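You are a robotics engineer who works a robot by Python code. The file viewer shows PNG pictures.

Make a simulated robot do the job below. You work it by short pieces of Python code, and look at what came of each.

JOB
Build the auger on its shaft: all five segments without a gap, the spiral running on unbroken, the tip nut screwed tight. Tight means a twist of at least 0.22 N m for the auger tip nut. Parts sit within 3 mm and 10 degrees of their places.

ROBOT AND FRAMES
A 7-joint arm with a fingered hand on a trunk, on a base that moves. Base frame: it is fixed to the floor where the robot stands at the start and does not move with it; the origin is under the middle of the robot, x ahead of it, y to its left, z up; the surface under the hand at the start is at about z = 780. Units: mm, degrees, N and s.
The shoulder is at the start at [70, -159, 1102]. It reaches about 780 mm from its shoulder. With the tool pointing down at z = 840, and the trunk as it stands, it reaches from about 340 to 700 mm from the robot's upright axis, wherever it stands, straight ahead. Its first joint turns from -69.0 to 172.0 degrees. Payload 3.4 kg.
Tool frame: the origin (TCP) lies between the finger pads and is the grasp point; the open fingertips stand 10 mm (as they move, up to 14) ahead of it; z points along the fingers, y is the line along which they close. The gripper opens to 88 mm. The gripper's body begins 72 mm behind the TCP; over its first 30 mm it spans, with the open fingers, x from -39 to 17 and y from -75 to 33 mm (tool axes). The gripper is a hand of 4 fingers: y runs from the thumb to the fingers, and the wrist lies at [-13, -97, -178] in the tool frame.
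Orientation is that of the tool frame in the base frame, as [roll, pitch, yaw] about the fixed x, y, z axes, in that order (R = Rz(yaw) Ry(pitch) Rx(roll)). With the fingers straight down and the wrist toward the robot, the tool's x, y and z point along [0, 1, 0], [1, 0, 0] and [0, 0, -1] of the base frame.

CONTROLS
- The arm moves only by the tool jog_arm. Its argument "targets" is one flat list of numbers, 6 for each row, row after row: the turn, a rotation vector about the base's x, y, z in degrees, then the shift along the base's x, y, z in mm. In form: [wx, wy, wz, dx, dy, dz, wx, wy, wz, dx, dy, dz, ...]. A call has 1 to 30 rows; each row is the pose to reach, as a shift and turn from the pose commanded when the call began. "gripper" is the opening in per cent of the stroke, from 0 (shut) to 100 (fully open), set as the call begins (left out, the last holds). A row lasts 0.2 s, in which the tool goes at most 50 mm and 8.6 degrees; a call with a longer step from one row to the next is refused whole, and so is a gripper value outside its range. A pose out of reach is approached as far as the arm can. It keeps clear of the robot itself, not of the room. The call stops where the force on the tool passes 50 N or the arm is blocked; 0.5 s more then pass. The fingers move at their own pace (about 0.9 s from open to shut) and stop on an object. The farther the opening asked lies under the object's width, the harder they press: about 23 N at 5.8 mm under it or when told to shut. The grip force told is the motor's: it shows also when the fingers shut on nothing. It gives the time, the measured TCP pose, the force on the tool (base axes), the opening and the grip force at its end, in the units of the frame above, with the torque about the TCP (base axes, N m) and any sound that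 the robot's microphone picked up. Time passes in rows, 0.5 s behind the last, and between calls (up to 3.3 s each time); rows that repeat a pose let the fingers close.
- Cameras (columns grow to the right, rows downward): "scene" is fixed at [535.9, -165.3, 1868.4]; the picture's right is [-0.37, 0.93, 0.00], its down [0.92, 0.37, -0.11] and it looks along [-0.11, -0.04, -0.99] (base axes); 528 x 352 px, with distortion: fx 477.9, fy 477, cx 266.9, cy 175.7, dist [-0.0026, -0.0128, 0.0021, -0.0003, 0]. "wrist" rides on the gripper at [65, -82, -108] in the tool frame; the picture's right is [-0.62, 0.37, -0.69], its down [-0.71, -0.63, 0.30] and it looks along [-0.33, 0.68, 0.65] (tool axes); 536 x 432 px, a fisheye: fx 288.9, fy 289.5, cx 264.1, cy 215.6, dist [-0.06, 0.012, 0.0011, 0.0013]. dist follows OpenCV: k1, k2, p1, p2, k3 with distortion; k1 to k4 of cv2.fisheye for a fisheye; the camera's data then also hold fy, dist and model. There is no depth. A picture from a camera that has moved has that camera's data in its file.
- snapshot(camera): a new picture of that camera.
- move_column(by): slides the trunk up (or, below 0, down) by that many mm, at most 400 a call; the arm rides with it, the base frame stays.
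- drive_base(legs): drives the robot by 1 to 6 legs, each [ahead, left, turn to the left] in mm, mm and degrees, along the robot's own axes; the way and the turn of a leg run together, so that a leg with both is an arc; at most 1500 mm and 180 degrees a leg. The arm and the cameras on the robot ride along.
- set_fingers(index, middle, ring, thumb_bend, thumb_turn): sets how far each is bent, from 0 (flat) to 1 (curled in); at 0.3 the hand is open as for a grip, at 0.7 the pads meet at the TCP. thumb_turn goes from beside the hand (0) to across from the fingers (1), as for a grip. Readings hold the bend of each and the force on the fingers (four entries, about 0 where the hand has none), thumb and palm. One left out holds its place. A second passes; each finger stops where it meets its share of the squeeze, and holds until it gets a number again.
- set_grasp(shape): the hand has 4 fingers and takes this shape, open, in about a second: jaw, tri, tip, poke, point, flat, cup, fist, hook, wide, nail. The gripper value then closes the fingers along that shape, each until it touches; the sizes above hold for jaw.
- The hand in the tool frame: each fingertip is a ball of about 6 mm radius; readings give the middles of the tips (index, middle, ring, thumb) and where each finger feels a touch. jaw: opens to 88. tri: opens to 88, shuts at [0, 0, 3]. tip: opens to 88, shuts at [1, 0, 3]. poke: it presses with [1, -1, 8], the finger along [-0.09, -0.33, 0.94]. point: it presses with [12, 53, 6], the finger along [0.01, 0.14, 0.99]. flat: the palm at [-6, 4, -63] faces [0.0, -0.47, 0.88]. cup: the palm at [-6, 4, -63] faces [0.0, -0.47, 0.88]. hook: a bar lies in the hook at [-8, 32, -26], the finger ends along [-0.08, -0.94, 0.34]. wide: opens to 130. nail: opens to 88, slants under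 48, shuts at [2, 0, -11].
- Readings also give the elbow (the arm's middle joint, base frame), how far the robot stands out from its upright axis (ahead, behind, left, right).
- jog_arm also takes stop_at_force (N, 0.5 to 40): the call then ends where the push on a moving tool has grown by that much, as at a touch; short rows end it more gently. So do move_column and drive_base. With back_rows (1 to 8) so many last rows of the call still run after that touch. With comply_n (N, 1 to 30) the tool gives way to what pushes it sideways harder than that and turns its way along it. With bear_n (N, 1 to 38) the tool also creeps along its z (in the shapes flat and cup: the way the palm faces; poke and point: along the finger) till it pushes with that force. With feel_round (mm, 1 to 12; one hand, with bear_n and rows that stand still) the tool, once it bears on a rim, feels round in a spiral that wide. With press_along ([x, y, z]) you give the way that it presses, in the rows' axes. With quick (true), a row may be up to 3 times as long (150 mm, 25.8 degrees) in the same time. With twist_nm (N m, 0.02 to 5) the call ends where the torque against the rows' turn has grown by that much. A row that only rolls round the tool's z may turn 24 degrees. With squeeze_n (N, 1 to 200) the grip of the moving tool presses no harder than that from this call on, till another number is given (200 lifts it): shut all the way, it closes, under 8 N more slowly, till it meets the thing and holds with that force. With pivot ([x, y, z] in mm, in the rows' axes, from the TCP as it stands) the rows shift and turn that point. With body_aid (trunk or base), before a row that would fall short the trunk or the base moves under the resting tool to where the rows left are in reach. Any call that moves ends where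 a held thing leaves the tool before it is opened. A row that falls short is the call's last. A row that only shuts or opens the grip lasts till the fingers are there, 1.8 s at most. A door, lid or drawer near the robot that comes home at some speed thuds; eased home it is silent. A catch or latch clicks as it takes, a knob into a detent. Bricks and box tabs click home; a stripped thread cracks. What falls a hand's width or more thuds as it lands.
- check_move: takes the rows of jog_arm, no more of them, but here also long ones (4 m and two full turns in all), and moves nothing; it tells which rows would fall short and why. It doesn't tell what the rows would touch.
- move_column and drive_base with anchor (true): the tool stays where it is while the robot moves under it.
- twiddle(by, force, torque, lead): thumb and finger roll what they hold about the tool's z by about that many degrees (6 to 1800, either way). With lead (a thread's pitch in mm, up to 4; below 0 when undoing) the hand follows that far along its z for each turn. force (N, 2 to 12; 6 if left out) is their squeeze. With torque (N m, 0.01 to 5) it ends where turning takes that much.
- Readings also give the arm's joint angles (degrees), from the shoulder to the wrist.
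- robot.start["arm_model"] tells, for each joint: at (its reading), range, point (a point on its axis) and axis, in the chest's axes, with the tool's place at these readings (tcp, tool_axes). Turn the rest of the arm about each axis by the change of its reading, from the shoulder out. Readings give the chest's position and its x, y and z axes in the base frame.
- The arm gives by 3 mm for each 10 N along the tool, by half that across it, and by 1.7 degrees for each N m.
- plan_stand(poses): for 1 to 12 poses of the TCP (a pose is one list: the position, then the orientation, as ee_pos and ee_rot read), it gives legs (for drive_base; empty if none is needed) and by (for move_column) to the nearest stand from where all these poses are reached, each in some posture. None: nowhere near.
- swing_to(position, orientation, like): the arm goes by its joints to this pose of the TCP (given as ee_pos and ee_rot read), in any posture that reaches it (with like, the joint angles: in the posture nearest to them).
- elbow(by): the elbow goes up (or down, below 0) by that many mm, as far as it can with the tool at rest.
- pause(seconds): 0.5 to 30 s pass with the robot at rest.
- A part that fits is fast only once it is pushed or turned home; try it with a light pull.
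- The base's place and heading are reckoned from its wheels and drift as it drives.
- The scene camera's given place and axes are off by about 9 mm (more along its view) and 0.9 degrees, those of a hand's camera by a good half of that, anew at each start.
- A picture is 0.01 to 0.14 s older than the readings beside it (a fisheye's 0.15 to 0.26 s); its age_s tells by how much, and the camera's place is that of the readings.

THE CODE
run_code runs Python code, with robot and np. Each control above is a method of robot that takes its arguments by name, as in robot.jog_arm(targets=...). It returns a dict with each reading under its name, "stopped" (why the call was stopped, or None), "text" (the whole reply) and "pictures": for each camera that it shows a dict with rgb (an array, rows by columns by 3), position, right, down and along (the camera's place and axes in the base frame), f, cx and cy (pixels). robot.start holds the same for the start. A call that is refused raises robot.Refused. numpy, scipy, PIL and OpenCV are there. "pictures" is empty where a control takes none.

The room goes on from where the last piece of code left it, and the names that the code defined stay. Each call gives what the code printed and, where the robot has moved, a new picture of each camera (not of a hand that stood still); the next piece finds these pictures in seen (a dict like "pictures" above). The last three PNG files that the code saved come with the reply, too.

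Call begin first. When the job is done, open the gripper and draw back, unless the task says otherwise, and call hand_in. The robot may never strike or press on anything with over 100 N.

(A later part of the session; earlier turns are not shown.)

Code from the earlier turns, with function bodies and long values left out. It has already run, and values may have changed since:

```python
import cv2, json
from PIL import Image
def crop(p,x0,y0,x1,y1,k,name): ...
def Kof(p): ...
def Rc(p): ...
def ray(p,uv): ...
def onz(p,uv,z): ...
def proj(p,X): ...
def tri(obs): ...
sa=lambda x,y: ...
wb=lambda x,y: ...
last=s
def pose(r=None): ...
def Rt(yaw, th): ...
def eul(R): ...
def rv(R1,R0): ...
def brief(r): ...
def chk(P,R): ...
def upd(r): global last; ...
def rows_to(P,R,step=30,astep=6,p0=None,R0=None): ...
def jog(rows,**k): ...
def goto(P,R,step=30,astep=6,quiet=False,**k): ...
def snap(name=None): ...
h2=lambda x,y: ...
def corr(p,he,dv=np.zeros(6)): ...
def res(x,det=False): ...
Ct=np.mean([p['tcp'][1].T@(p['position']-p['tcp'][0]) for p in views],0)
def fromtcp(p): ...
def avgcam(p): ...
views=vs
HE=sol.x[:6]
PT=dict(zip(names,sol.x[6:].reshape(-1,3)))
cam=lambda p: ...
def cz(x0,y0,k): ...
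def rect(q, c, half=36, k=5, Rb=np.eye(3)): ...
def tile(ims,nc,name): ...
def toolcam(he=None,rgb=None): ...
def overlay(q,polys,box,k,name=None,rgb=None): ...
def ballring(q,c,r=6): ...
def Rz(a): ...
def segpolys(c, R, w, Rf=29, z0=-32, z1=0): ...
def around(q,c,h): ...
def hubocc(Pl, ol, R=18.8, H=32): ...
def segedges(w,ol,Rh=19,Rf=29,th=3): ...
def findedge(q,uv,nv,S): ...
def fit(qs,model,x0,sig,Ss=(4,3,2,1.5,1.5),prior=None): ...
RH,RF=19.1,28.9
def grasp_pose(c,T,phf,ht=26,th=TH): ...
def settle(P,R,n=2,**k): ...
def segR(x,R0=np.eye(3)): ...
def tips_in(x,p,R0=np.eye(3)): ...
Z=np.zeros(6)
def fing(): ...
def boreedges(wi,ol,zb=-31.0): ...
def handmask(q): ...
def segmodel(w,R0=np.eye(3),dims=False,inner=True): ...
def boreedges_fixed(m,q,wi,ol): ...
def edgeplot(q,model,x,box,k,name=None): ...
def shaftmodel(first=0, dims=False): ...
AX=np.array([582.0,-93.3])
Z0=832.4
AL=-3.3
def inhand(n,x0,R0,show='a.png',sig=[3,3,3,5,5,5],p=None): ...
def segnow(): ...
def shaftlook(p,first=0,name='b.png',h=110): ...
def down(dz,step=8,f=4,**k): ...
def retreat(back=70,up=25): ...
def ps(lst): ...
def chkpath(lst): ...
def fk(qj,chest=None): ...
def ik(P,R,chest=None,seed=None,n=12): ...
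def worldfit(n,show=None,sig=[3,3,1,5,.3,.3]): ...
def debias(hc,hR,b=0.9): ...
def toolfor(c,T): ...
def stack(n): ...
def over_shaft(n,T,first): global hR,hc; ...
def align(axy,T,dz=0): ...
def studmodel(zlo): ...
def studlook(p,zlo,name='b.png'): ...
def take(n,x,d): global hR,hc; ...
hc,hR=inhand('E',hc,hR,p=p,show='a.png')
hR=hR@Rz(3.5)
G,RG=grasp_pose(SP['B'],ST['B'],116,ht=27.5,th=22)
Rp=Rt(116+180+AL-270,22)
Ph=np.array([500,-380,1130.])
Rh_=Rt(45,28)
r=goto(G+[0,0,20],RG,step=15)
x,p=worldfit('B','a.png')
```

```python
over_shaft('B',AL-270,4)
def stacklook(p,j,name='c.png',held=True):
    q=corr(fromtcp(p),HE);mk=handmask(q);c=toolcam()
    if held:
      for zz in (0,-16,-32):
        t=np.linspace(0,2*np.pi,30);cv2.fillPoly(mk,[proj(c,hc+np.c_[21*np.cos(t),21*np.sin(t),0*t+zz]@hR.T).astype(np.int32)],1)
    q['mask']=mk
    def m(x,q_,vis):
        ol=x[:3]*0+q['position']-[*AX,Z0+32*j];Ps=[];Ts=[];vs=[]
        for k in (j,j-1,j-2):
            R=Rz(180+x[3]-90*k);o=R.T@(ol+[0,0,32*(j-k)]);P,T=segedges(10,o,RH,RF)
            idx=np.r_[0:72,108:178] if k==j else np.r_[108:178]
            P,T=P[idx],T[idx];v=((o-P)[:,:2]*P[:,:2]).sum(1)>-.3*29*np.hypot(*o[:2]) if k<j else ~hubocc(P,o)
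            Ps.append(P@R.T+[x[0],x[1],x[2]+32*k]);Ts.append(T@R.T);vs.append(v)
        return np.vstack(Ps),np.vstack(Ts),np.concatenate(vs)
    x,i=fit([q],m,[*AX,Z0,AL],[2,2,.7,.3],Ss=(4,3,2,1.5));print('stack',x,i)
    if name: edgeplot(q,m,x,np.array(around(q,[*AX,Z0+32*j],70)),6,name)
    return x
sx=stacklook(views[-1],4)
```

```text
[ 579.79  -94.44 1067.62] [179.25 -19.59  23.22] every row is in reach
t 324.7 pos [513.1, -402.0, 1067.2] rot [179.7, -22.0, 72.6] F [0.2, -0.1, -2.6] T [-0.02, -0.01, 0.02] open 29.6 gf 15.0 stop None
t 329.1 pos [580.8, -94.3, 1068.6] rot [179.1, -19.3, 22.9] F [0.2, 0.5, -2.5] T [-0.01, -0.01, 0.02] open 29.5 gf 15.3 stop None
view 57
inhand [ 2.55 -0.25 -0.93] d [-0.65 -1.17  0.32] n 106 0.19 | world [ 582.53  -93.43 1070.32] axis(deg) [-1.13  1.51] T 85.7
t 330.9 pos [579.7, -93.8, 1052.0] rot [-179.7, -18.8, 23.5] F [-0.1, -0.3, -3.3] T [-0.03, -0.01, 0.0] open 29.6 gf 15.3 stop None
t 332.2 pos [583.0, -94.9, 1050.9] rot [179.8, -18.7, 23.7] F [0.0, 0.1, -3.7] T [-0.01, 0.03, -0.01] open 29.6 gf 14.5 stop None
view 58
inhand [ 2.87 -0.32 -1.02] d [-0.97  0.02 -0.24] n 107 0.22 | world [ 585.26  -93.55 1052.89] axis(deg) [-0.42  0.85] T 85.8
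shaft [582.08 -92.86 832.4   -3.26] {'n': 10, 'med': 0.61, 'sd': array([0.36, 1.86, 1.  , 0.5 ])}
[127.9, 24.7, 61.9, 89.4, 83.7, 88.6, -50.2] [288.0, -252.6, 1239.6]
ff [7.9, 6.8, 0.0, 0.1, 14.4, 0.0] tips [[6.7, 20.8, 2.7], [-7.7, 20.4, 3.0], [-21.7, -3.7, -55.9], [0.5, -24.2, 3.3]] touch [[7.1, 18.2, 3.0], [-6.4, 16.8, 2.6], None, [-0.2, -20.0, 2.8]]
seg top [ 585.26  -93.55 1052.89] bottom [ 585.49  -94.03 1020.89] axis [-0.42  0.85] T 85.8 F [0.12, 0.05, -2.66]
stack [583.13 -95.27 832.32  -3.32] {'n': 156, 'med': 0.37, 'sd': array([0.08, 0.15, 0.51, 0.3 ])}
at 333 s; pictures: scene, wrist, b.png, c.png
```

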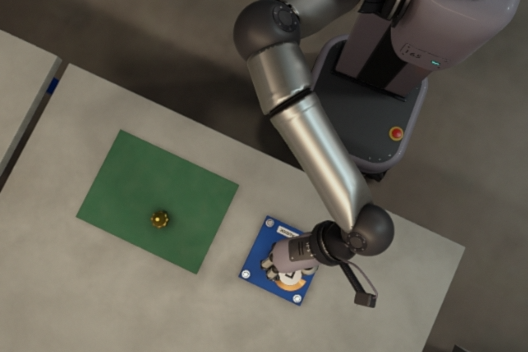

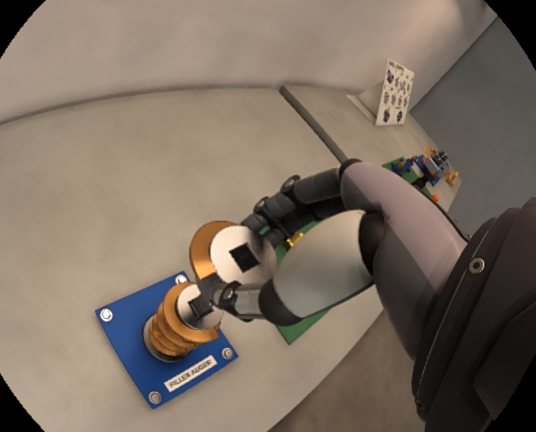

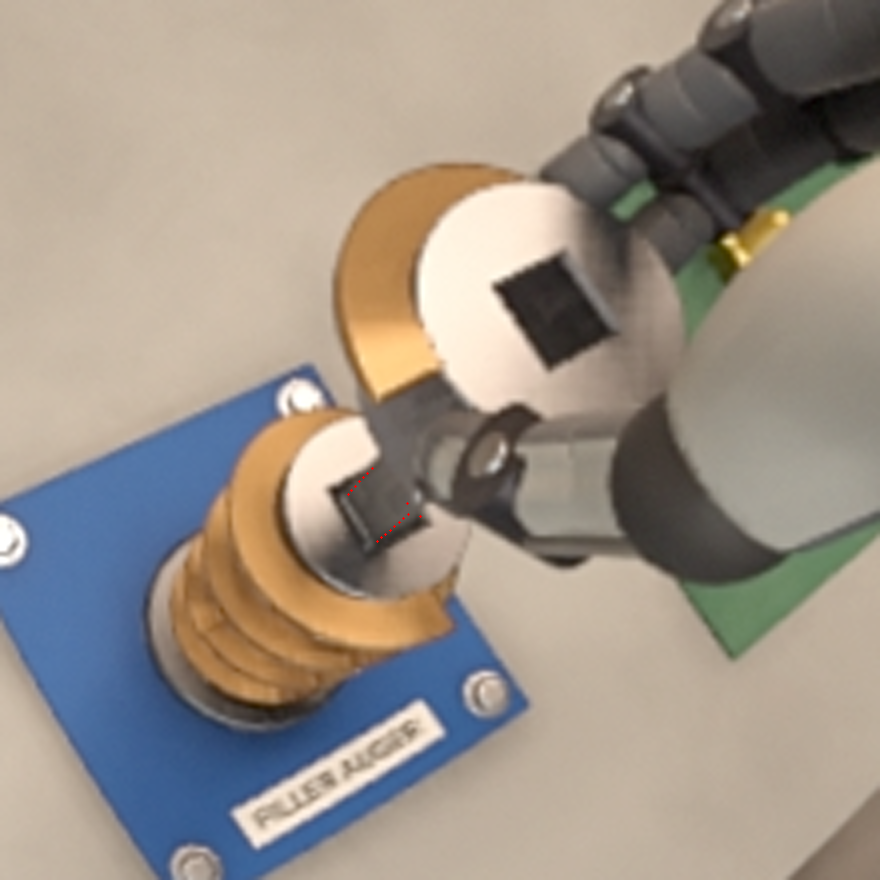

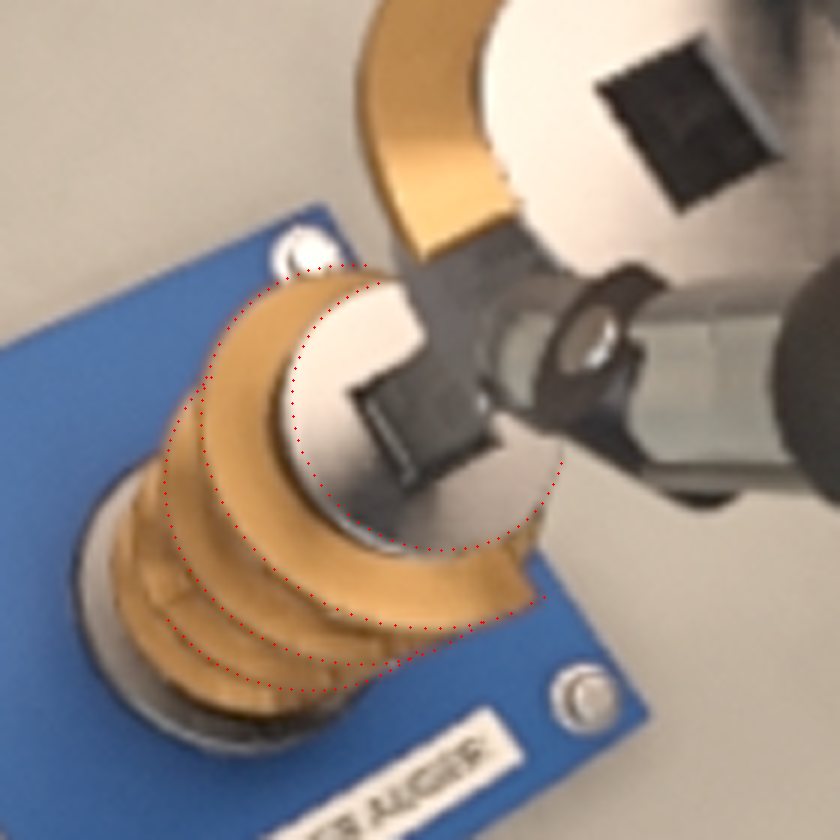

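```python
r=jog([[0.4,0.2,.8,-2.3,-.9,-6]]*2)
p=snap();hc,hR=inhand('B',hc,hR,p=p,show=None);sx=stacklook(p,4,None);segnow()
P0,R0=pose();e=sx[:2]-(P0+R0@(hc-24*hR[:,2]))[:2];print('err',e)
if np.linalg.norm(e)<1.6:
    r=down(18,step=2,f=4);segnow()
    p=snap();sx=stacklook(p,4);fing()
```

```text
view 59
inhand [ 2.84 -0.26 -0.95] d [-0.05 -0.05 -0.12] n 108 0.23 | world [ 582.47  -95.38 1047.01] axis(deg) [0.05 0.25] T 86.7
stack [582.26 -96.25 832.18  -3.32] {'n': 157, 'med': 0.33, 'sd': array([0.08, 0.14, 0.51, 0.3 ])}
seg top [ 582.47  -95.38 1047.01] bottom [ 582.45  -95.52 1015.01] axis [0.05 0.25] T 86.7 F [0.05, 0.35, -2.64]
err [-0.19 -0.77]
t 336.2 pos [580.1, -96.0, 1027.5] rot [-179.5, -18.5, 24.5] F [-0.7, 0.1, -3.0] T [0.01, -0.01, 0.03] open 29.6 gf 15.3 stop None
seg top [ 582.17  -94.78 1029.31] bottom [582.15 -94.92 997.31] axis [0.05 0.25] T 86.7 F [-0.7, 0.1, -3.0]
view 60
stack [582.36 -95.66 831.97  -3.33] {'n': 146, 'med': 0.39, 'sd': array([0.08, 0.15, 0.51, 0.3 ])}
ff [7.9, 6.9, 0.0, 0.1, 14.4, 0.1] tips [[6.7, 20.8, 2.7], [-7.7, 20.4, 3.0], [-21.7, -3.7, -55.9], [0.5, -24.2, 3.3]] touch [[6.7, 18.0, 3.3], [-7.3, 16.7, 3.1], None, [0.2, -20.1, 3.4]]
at 337 s; pictures: scene, wrist, c.png
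```

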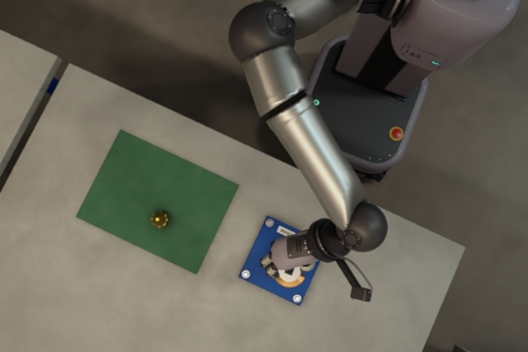

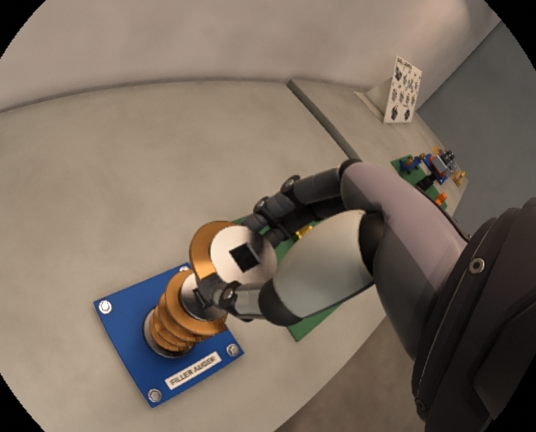

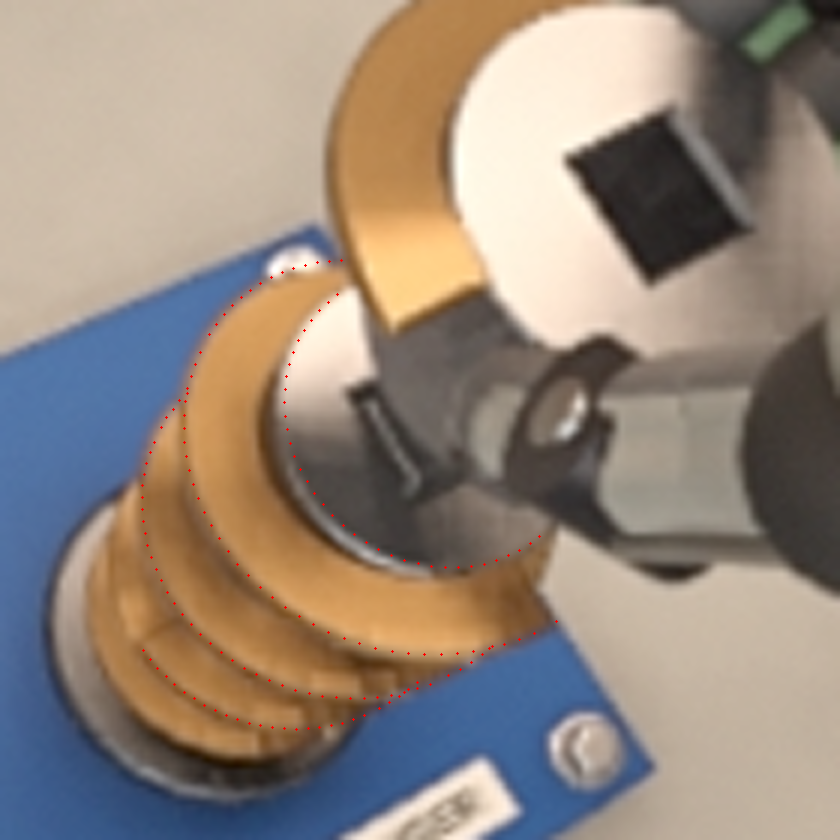

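```python
r=down(40,step=2,f=5);upd(robot.pause(seconds=.5));segnow();fing()
```

```text
t 341.5 pos [579.5, -95.7, 989.9] rot [-179.6, -18.5, 24.5] F [1.7, 0.4, -2.0] T [-0.02, -0.03, 0.01] open 30.0 gf 15.4 stop stopped in row 20: the force on the tool changed by as much as was asked; the commanded pose now lies on the row's line, as far along as the tool got
seg top [581.57 -94.47 991.81] bottom [581.57 -94.66 959.81] axis [0.01 0.34] T 86.7 F [0.81, 0.24, -1.35]
ff [8.0, 7.3, 0.0, 0.1, 14.6, 0.0] tips [[6.7, 20.8, 2.7], [-6.7, 19.6, 3.3], [-21.7, -3.7, -55.9], [0.7, -24.0, 3.9]] touch [[7.6, 18.1, 2.2], [-5.2, 16.9, 2.7], None, [0.5, -19.6, 3.2]]
at 342 s; pictures: scene, wrist
```

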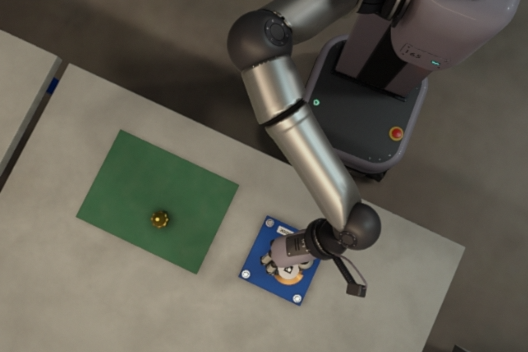

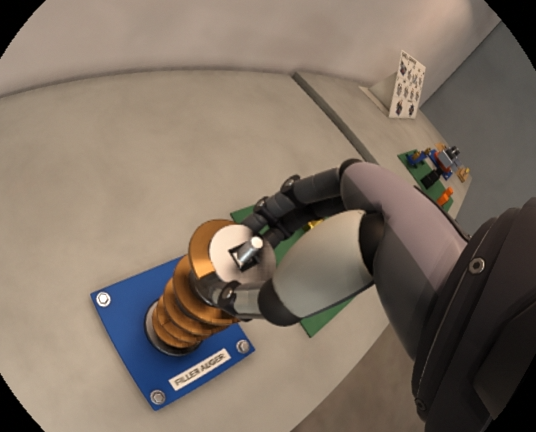

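```python
r=down(2.5,step=.7,f=5);upd(robot.pause(seconds=.5));segnow()
r=jog([Z]*5,gripper=72);brief(r);fing()
retreat(65,35)
r=goto([480,-140,985],Rt(30,50),step=20)
p=snap();q=cam(p)
b=around(q,[*AX,935],115);tile([overlay(q,[],b,3.5),overlay(q,stack(5),b,3.5)],2,'a.png')
ims=[]
for v in(12,11,53,56,8,7):
    q=cam(views[v]);ims.append(overlay(q,[],around(q,PT['nut']-[0,0,22],42),6))
tile(ims,3,'b.png')
```

```text
t 342.9 pos [579.6, -95.6, 989.6] rot [-179.6, -18.6, 24.5] F [1.2, -0.1, 2.3] T [-0.04, -0.01, -0.02] open 29.7 gf 14.9 stop None
seg top [581.57 -94.48 991.32] bottom [581.71 -94.6  959.32] axis [-0.26  0.21] T 86.6 F [1.53, 0.42, 3.66]
t 346.7 pos [579.2, -96.0, 990.2] rot [-179.4, -18.7, 24.4] F [-0.2, 0.1, 0.1] T [0.01, -0.03, 0.03] open 64.3 gf 0.2 stop None
ff [0.0, 0.1, 0.0, 0.0, 0.0, 0.0] tips [[8.2, 36.9, 2.4], [-7.1, 36.9, 3.3], [-20.9, -6.0, -46.0], [0.5, -39.8, 3.3]] touch None
t 350.5 pos [519.3, -121.8, 1023.3] rot [-179.4, -18.7, 24.4] F [0.5, 0.2, -0.4] T [-0.01, 0.03, 0.02] open 64.3 gf 0.1 stop None
t 353.0 pos [481.7, -141.4, 984.2] rot [179.9, -49.9, 29.8] F [0.0, 0.0, 0.0] T [-0.05, -0.02, -0.01] open 64.3 gf 0.0 stop None
view 61
at 353 s; pictures: scene, wrist, a.png, b.png
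```

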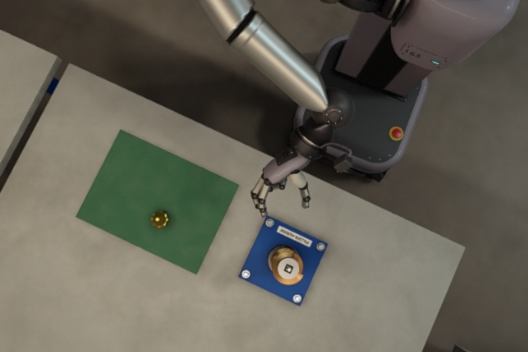

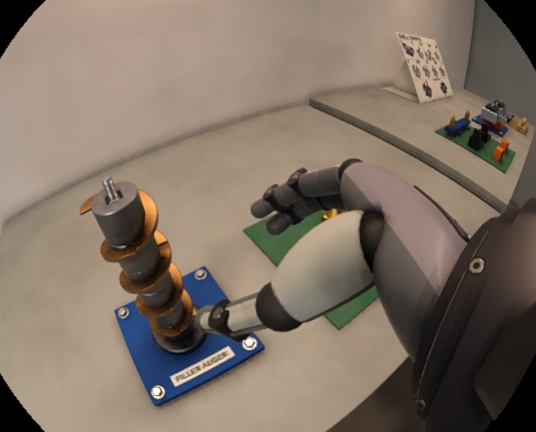

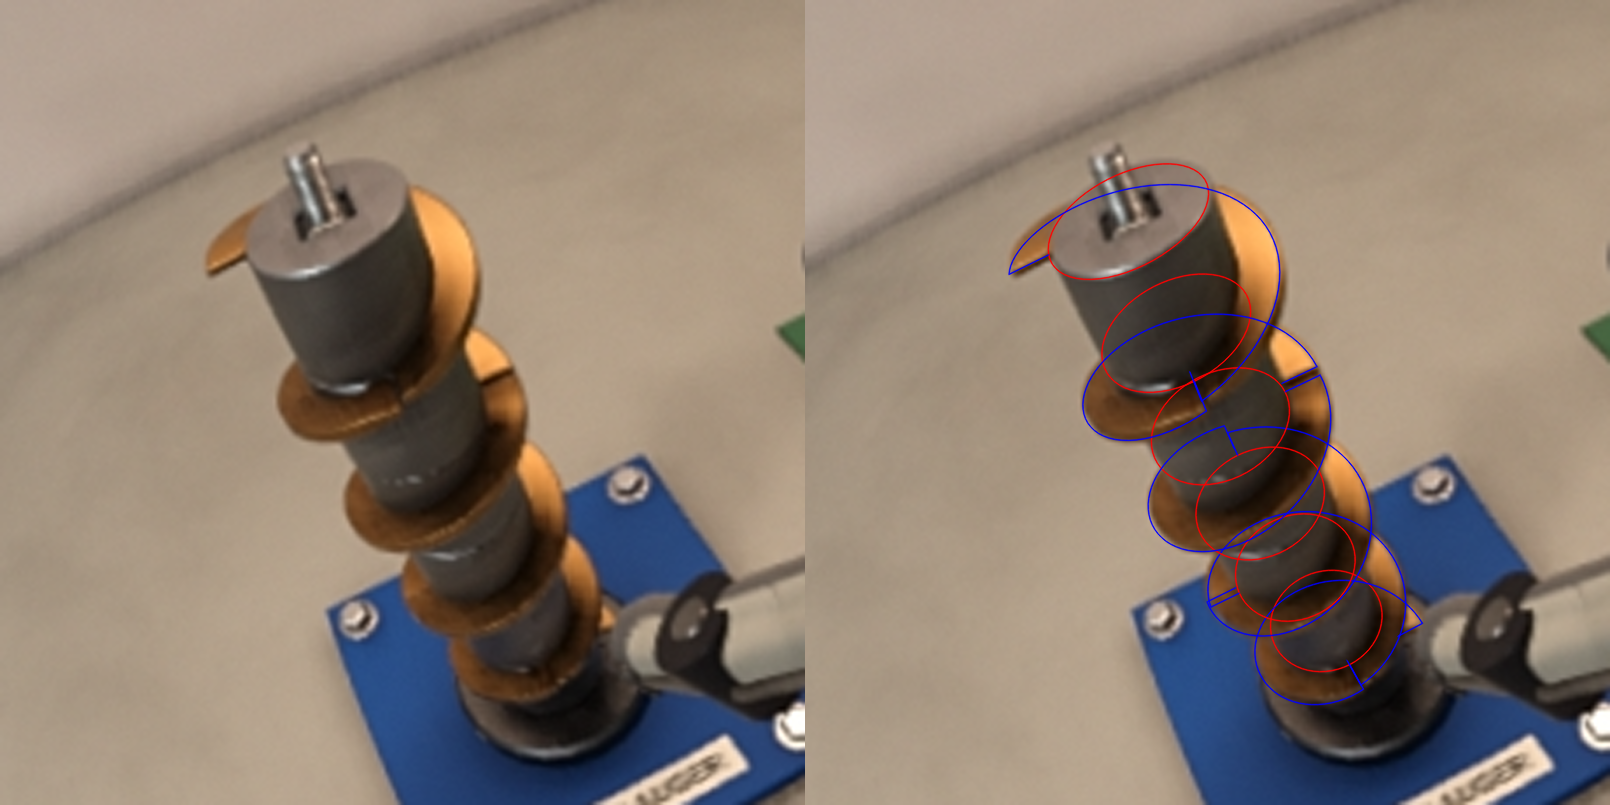

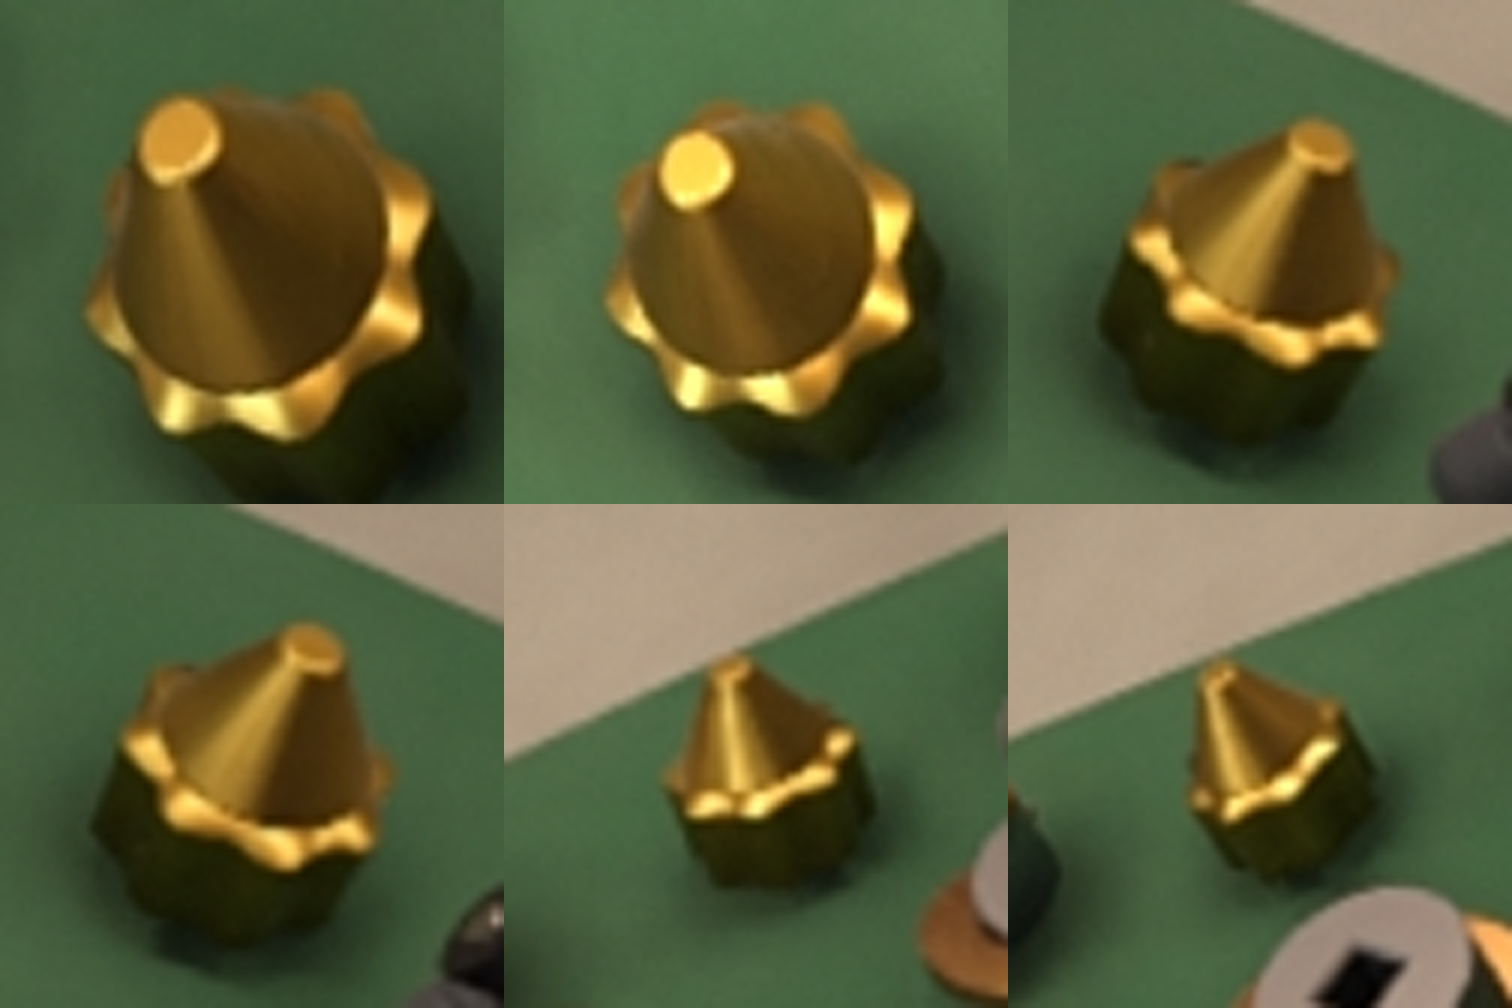

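```python
def circ(c,r,n=60):
    t=np.linspace(0,2*np.pi,n);return np.array(c)+np.c_[r*np.cos(t),r*np.sin(t),0*t]
obs=[]
for v,uv in((12,(180,139)),(11,(696-504,168)),(53,(1318-1008,145)),(56,(312,649-504)),(8,(732-504,669-504))):
    q=cam(views[v]);b=around(q,PT['nut']-[0,0,22],42);obs.append((q,np.array(cz(b[0],b[1],6)(*uv))))
NT,e=tri(obs);print(NT,e)
ims=[]
for v in(12,53,8):
    q=cam(views[v]);ims.append(overlay(q,[(circ(NT,3.8),(255,0,0)),(circ(NT-[0,0,22],15),(255,0,0)),(circ(NT-[0,0,23],19),(0,0,255)),(circ(NT-[0,0,41.5],19),(0,255,255))],around(q,PT['nut']-[0,0,22],48),5))
tile(ims,3,'b.png')
# close look: camera about 85 mm from the stud, hand well to the side of it
Rl=Rt(50,62);Pl=np.array([545,-190,960.]);print(Pl+Rl@Ct,chkpath([([490,-200,970],Rl),(Pl,Rl)]))
```

```text
[ 598.55 -379.36  822.87] [array([-0.3, -0.8]), array([-0. ,  0.3]), array([0.2, 0.4]), array([0. , 0.3]), array([-0.2, -0. ])]
[ 440.75 -187.47 1068.91] every row is in reach
at 353 s; pictures: scene, wrist, b.png
```

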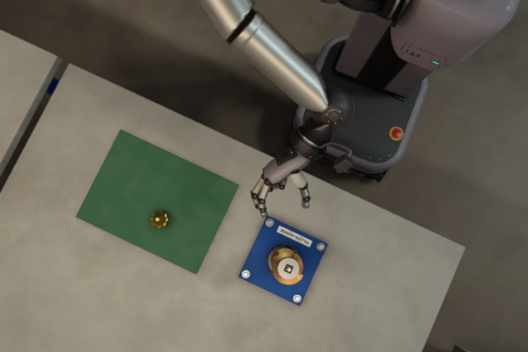

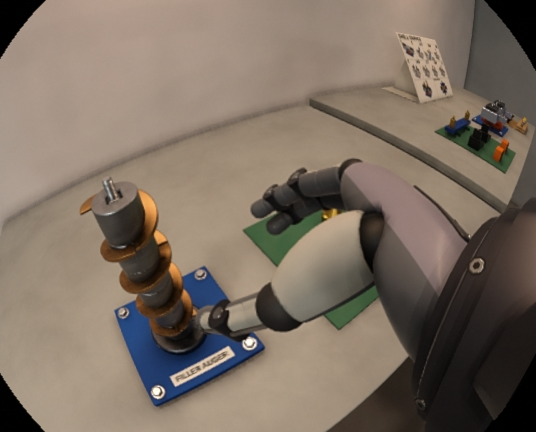

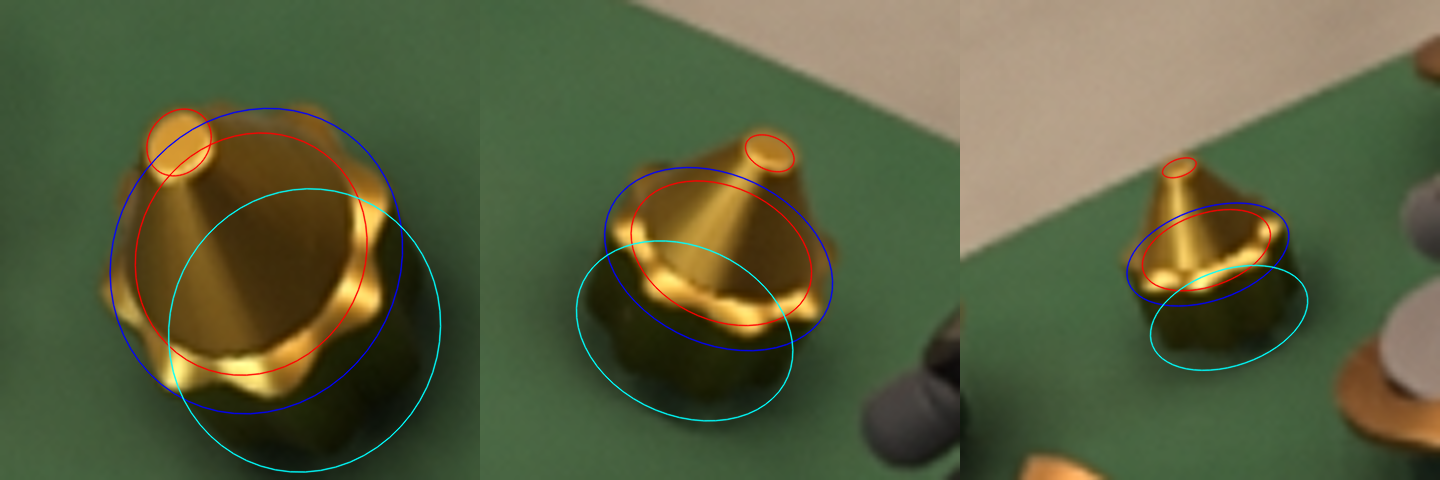

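```python
Rl=Rt(35,60);camoff=Rl@Ct;print(camoff)
Cw=np.array([*AX,1003.])+np.array([-66,-12,22]);Pl=Cw-camoff;print(Pl)
# clearance of hand points from the stack axis
pts=np.array([[0,-45,0],[0,-50,-30],[10,-50,-55],[17,-60,-72],[20,0,-65],[20,35,-60],[7,45,4],[20,-75,-102]]);W=Pl+pts@Rl.T
print(np.c_[W,np.hypot(*(W[:,:2]-AX).T)])
```

```text
[-96.9   31.63 111.11]
[ 612.9  -136.93  913.89]
[[ 587.09 -100.06  913.89    8.46]
 [ 562.94 -110.87  928.89   25.93]
 [ 549.3  -120.42  950.05   42.49]
 [ 534.37 -118.67  964.61   53.97]
 [ 574.98 -163.48  963.71   70.53]
 [ 598.6  -189.66  961.21   97.78]
 [ 644.41 -169.79  917.95   98.72]
 [ 505.71 -120.42  982.21   80.97]]
at 353 s; pictures: none, as the robot has not moved
```

```python
tc=toolcam();best=[]
hp=np.array([[x_,y_,z_] for x_ in(-39,20) for y_ in(-57,0,62) for z_ in(9,-30,-72)]+[[x_,y_,z_] for x_ in(-45,25) for y_ in(-90,-30,33) for z_ in(-102,)]+[[20,-97,-178],[-50,-97,-178]]+[list(tc['position']+d) for d in 22*np.r_[np.eye(3),-np.eye(3)]])
for th in(0,10,20,30):
  R=Rt(90,th)
  for u in range(40,260,20):
    for v in range(60,260,20):
        d=ray(tc,(u,v))[0];S=tc['position']+75*d;W=(hp-S)@R.T
        rad=np.hypot(W[:,0],W[:,1])-29;cl=np.where(W[:,2]>8,np.hypot(np.maximum(rad,0),W[:,2]-8),rad).min()
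        el=np.degrees(np.arcsin(-(R@d)[2]))
        if cl>30 and np.hypot(u-264,v-216)<230: best.append((round(el),th,u,v,round(cl),S))
best.sort(key=lambda b:b[0]);[print(b) for b in best[:8]];
```

```text
(32, 0, 200, 60, 32, array([ 77.62, -24.85, -72.36]))
(34, 0, 180, 60, 35, array([ 80.96, -27.71, -69.8 ]))
(34, 10, 120, 60, 31, array([ 91.07, -37.79, -63.87]))
(35, 0, 200, 80, 30, array([ 73.5 , -26.01, -69.09]))
(35, 10, 100, 60, 33, array([ 94.42, -41.62, -62.52]))
(36, 0, 160, 60, 35, array([ 84.32, -30.82, -67.53]))
(37, 0, 180, 80, 34, array([ 76.89, -28.87, -66.51]))
(38, 0, 140, 60, 34, array([ 87.7 , -34.18, -65.54]))
at 353 s; pictures: none, as the robot has not moved
```

```python
Rl=Rt(70,0);Pl=np.array([*AX,1001.])-Rl@np.array([82,-28,-70]);h=Rl[:,0];print(Pl)
print(chkpath([([490,-220,985],Rt(50,25)),(Pl-60*h+[0,0,10],Rl),(Pl,Rl)]))
r=goto([490,-220,985],Rt(50,25),step=25)
r=goto(Pl-60*h+[0,0,10],Rl,step=25)
r=goto(Pl,Rl,step=10,stop_at_force=4)
p=snap();q=cam(p)
def persp(q,c,half,n=900):
    o=q['position'];d=np.array(c)-o;D=np.linalg.norm(d);d/=D;rt=np.cross(d,[0,0,1]);rt/=np.linalg.norm(rt);dn=np.cross(d,rt)
    u=np.linspace(-half,half,n);U,V=np.meshgrid(u,u);P=np.array(c)+U.reshape(-1,1)*rt+V.reshape(-1,1)*dn
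    uv=proj(q,P).astype(np.float32).reshape(n,n,2);print('elev',np.degrees(np.arcsin(-d[2])),'D',D)
    return cv2.remap(q['rgb'],uv[...,0],uv[...,1],cv2.INTER_CUBIC)
Image.fromarray(np.hstack([persp(q,[*AX,1001],15,750),persp(cam(views[29]),[*AX,1001],15,750)])).save('a.png')
```

```text
[ 580.27 -179.93  931.  ]
every row is in reach
t 355.3 pos [489.2, -219.5, 985.6] rot [-179.7, -25.1, 50.2] F [-0.1, -0.3, -0.3] T [-0.04, -0.01, -0.04] open 64.3 gf 0.1 stop None
t 357.1 pos [560.5, -235.1, 939.5] rot [179.6, 0.1, 69.7] F [-1.0, -0.5, 0.4] T [0.02, -0.01, 0.0] open 64.3 gf 0.0 stop None
t 360.1 pos [579.8, -180.4, 933.2] rot [179.8, -0.2, 70.1] F [0.2, -0.1, -0.8] T [0.0, -0.01, -0.03] open 64.3 gf 0.0 stop None
view 62
elev 34.87808475713128 D 77.13302039057046
elev 16.640197396146533 D 185.84694401484577
at 361 s; pictures: scene, wrist, a.png
```

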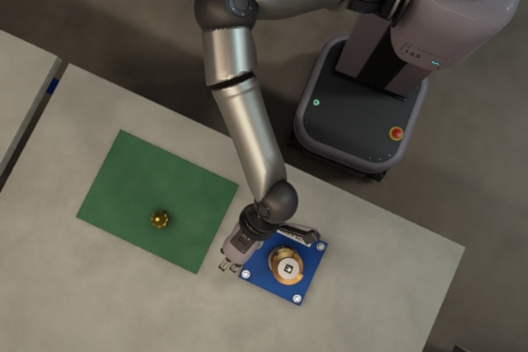

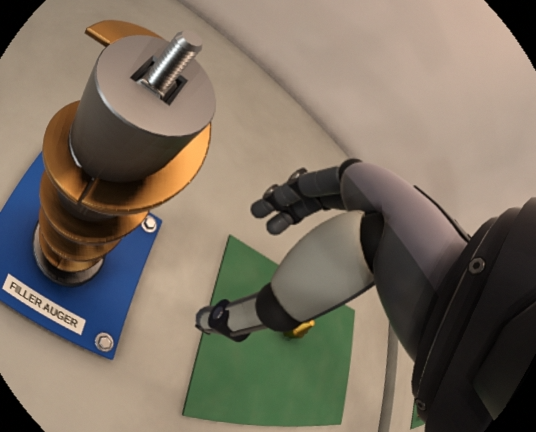

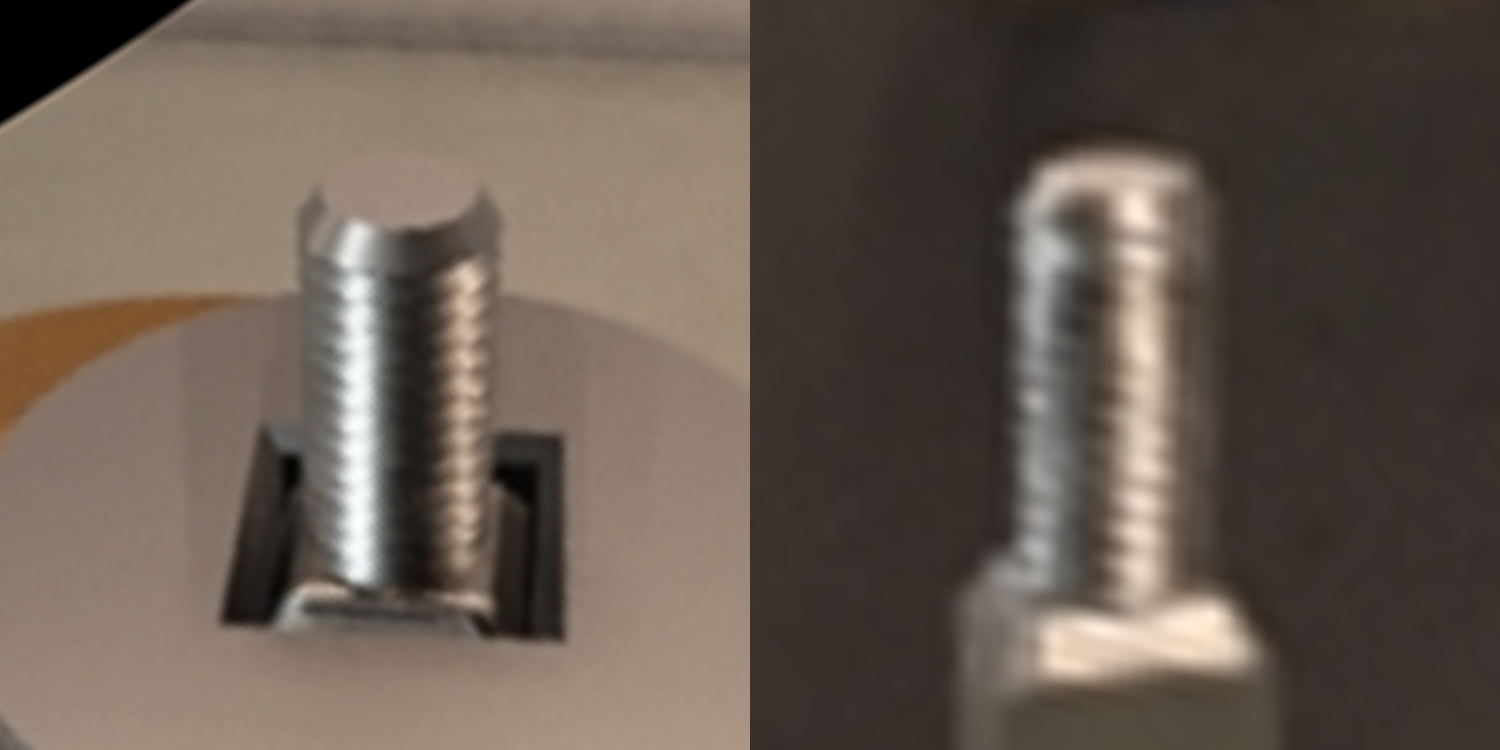

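```python
r=goto(Pl-60*h+[0,0,10],Rl,step=15)
r=goto([575,-330,900],Rt(70,0),step=25)
r=goto([*(NT[:2]-[18,45]),860],Rt(70,0),step=25)
p=snap();q=cam(p)
ims=[rect(cam(views[v]),[*NT[:2],803],half=25,k=10) for v in(12,11,len(views)-1)]
tile(ims,3,'a.png')
overlay(q,[(circ(NT,3.8),(255,0,0)),(circ(NT-[0,0,19],15),(255,0,0)),(circ(NT-[0,0,21],18),(0,0,255)),(circ(NT-[0,0,40.4],18),(0,255,255))],around(q,NT-[0,0,22],60),7,'b.png');
```

```text
t 361.8 pos [560.5, -237.1, 939.9] rot [-179.9, 0.4, 70.3] F [0.2, -0.3, -0.6] T [0.01, 0.0, 0.01] open 64.3 gf 0.1 stop None
t 363.4 pos [575.4, -329.9, 900.0] rot [179.9, 0.0, 69.8] F [-0.4, 0.3, -1.1] T [0.04, 0.02, -0.05] open 64.3 gf 0.0 stop None
t 364.9 pos [580.7, -423.9, 859.0] rot [-180.0, 0.0, 69.8] F [0.5, 0.5, -0.5] T [-0.01, -0.03, -0.01] open 64.3 gf 0.0 stop None
view 63
at 365 s; pictures: scene, wrist, a.png, b.png
```

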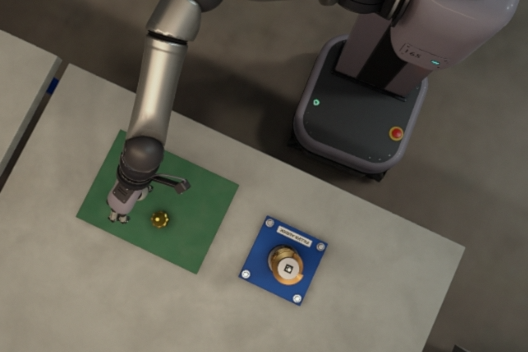

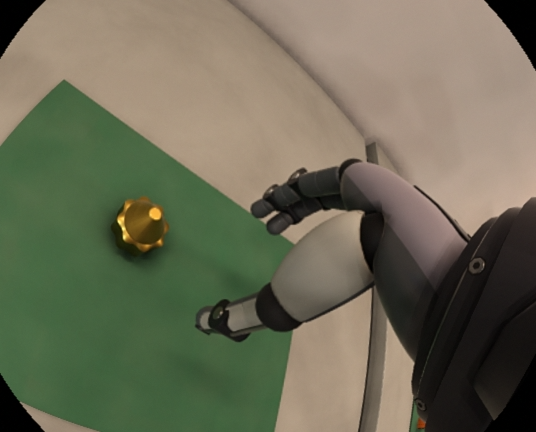

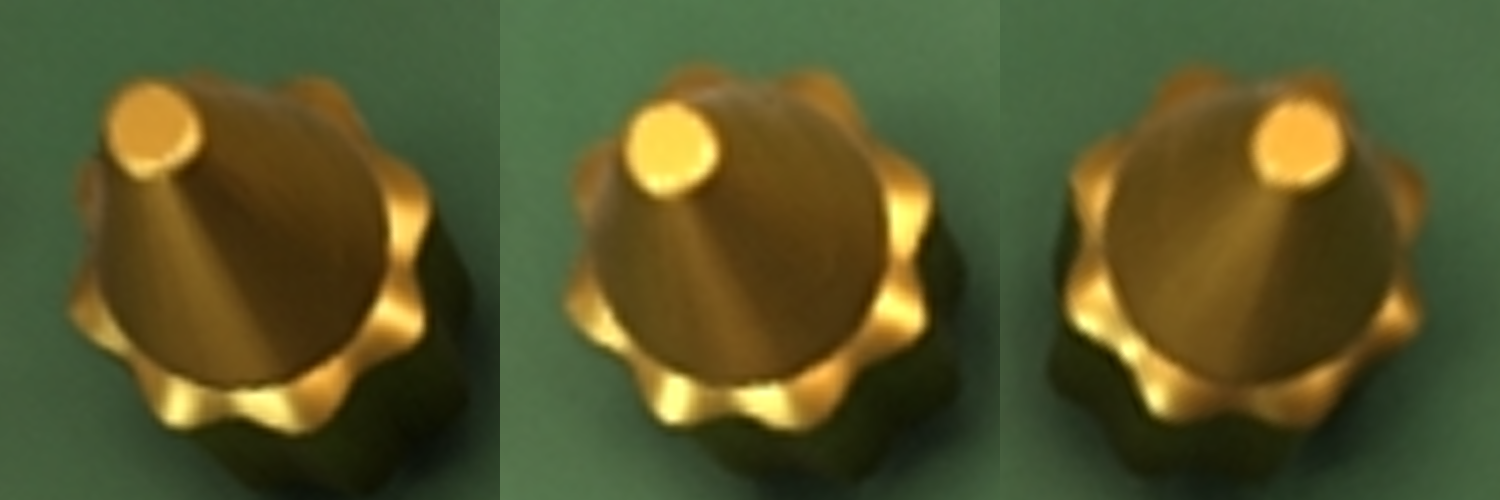

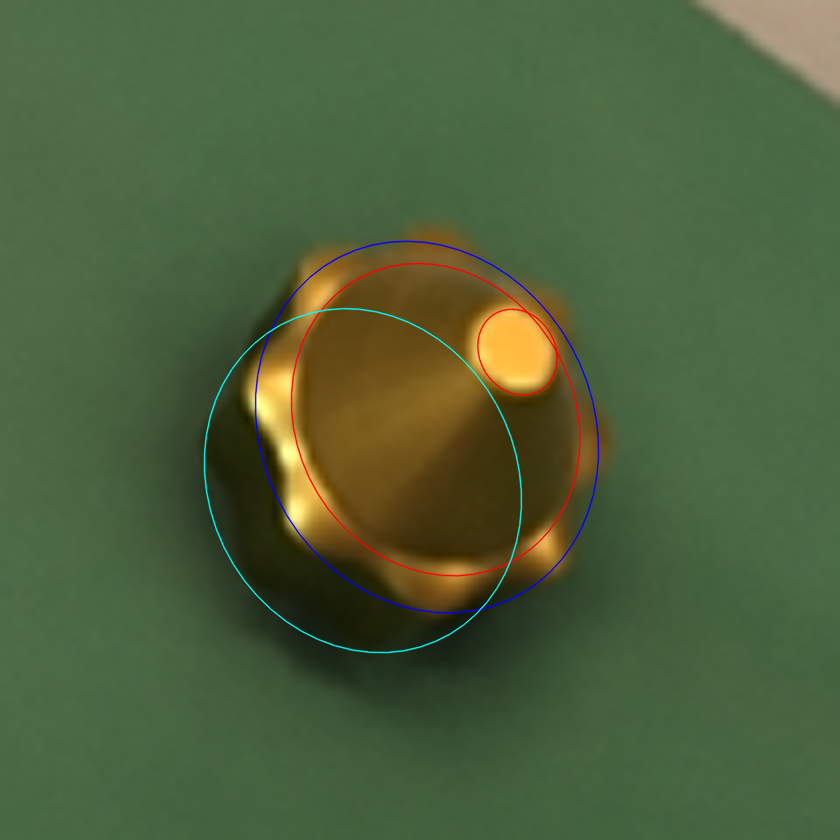

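```python
RN=Rt(87.5,0);GN=np.array([*NT[:2],798.5])
print(chkpath([(GN+[0,0,60],RN),(GN,RN),(GN+[0,0,260],RN),([*AX,1060],Rt(130,0)),([*AX,1015],Rt(130,0)),([*AX,1015],Rt(70,0)),([*AX,1015],Rt(10,0))]))
r=goto(GN+[0,0,60],RN,step=20,gripper=66)
r=goto(GN+[0,0,25],RN,step=12);settle(GN+[0,0,25],RN);print(last['joint angles'])
def nutpolys(c,R=np.eye(3),a0=20):
    # c: centre of the flat tip
    t=np.linspace(0,2*np.pi,97);rr=17.5+1.5*np.cos(8*(t-np.radians(a0)));f=lambda P:np.array(c)+P@R.T
    return [(f(circ([0,0,0],3.9)),(255,0,0)),(f(circ([0,0,-18],14.3)),(255,0,0)),(f(np.c_[rr*np.cos(t),rr*np.sin(t),0*t-19.5]),(0,0,255)),(f(np.c_[rr*np.cos(t),rr*np.sin(t),0*t-40]),(0,255,255))]
p=snap();q=cam(p);overlay(q,nutpolys(NT),around(q,NT-[0,0,20],60),7,'a.png');
```

```text
would fall short: row 4, 5 (row 4: joint 7 at its end (1 is at the shoulder); short by 140.0 mm and 21.0 degrees; another posture of the arm reaches the last pose; with body_aid the robot looks for a place from which the rows are in reach)
t 366.6 pos [597.8, -378.7, 859.9] rot [179.9, -0.2, 87.7] F [0.8, -0.4, 0.1] T [0.03, 0.0, 0.01] open 59.6 gf 0.0 stop None
t 367.9 pos [598.2, -380.2, 822.3] rot [-179.8, 0.5, 87.6] F [-1.3, 0.7, -0.2] T [-0.02, -0.03, -0.01] open 59.5 gf 0.0 stop None
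t 369.1 pos [599.5, -379.5, 825.7] rot [-180.0, -0.3, 87.6] F [0.2, 0.3, -0.1] T [0.0, -0.02, 0.03] open 59.5 gf 0.0 stop None
[108.6, 58.1, 43.1, 72.4, 100.5, 27.9, -164.9]
view 64
at 370 s; pictures: scene, wrist, a.png
```

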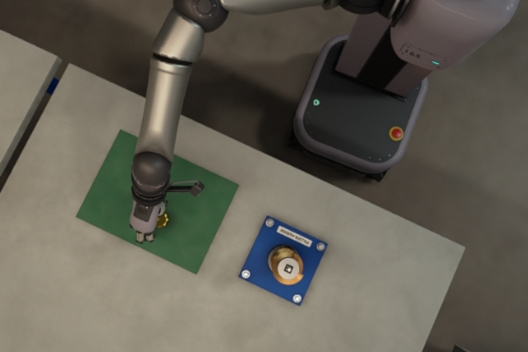

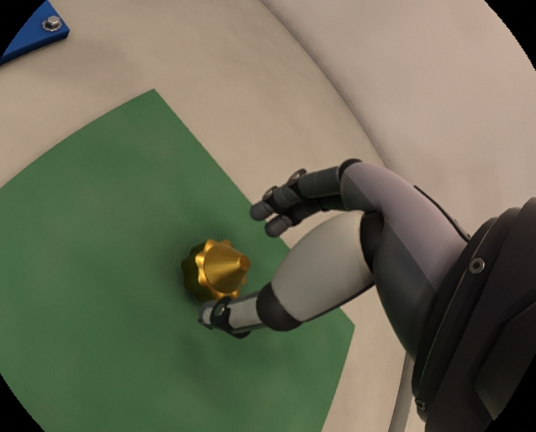

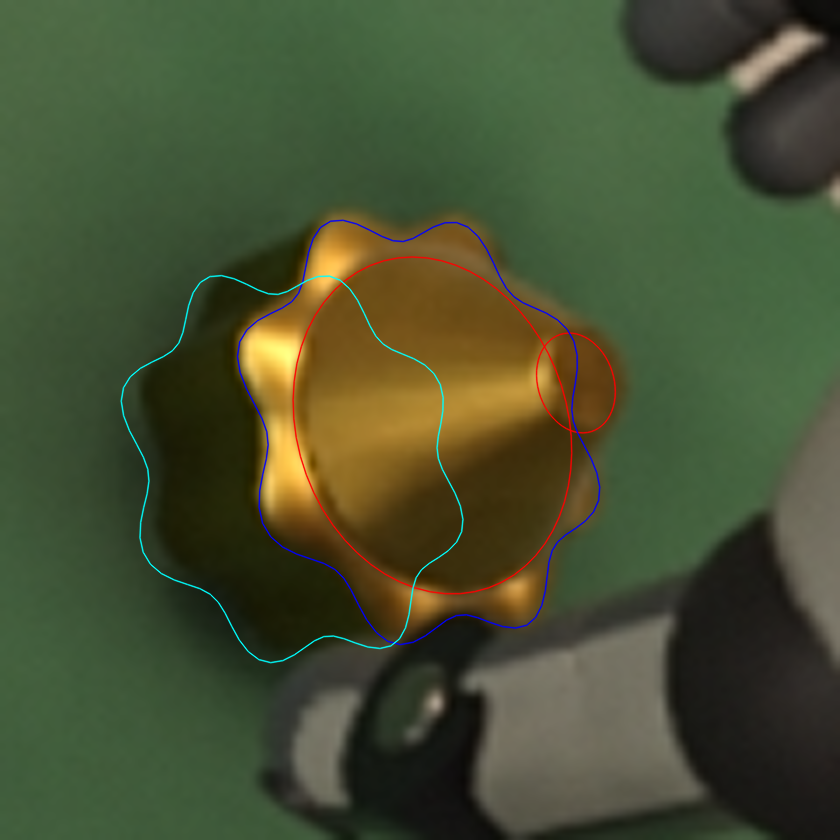

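```python
for nm,sd,yaws in(('now',[120,35,60,90,90,75,-110.],(70,100,115,130,40,10,-10)),('flip',[120,35,60,90,-90,-75,70.],(70,100,130,160,180,40,10,-10))):
    for yw in yaws:
        print(nm,yw,ik(np.array([*AX,1015]),Rt(yw,0),seed=np.array(sd))[0])
```

```text
now 70 (array([ 125.,   31.,   61.,   92.,   83.,   72., -100.]), np.float64(0.0), 43, array([ 284., -283., 1223.]))
now 100 (array([ 119.,   41.,   69.,   94.,   86.,   60., -134.]), np.float64(0.0), 38, array([ 274., -323., 1192.]))
now 115 (array([ 111.,   44.,   80.,   91.,   91.,   60., -156.]), np.float64(0.1), 16, array([ 277., -335., 1162.]))
now 130 (array([  98.,   45.,   97.,   89.,   90.,   66., -172.]), np.float64(12.8), 0, array([ 284., -338., 1123.]))
now 40 (array([131.,  15.,  47.,  81.,  98.,  79., -77.]), np.float64(0.0), 36, array([ 290., -211., 1256.]))
now 10 (array([128.,   1.,  38.,  62., 116.,  92., -62.]), np.float64(0.0), 23, array([ 304., -148., 1244.]))
now -10 (array([121.,  -6.,  32.,  44., 126., 103., -55.]), np.float64(0.1), 12, array([ 319., -116., 1212.]))
flip 70 (array([127.,  30.,  59.,  92., -96., -70.,  80.]), np.float64(0.0), 43, array([ 282., -279., 1230.]))
flip 100 (array([120.,  41.,  69.,  94., -94., -60.,  46.]), np.float64(0.0), 50, array([ 274., -322., 1193.]))
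flip 130 (array([115.,  43.,  73.,  86., -72., -55.,  -0.]), np.float64(0.0), 55, array([ 275., -332., 1175.]))
flip 160 (array([115.,  37.,  66.,  70., -42., -63., -48.]), np.float64(0.0), 52, array([ 291., -305., 1182.]))
flip 180 (array([119.,  25.,  48.,  54., -16., -76., -79.]), np.float64(0.0), 39, array([ 309., -257., 1200.]))
flip 40 (array([133.,  14.,  45.,  81., -80., -77., 103.]), np.float64(0.0), 37, array([ 287., -205., 1261.]))
flip 10 (array([130.,  -1.,  33.,  62., -59., -89., 116.]), np.float64(0.0), 22, array([ 299., -138., 1250.]))
flip -10 (array([ 123.,   -9.,   24.,   44.,  -47., -101.,  123.]), np.float64(0.1), 14, array([ 315., -105., 1216.]))
at 370 s; pictures: none, as the robot has not moved
```

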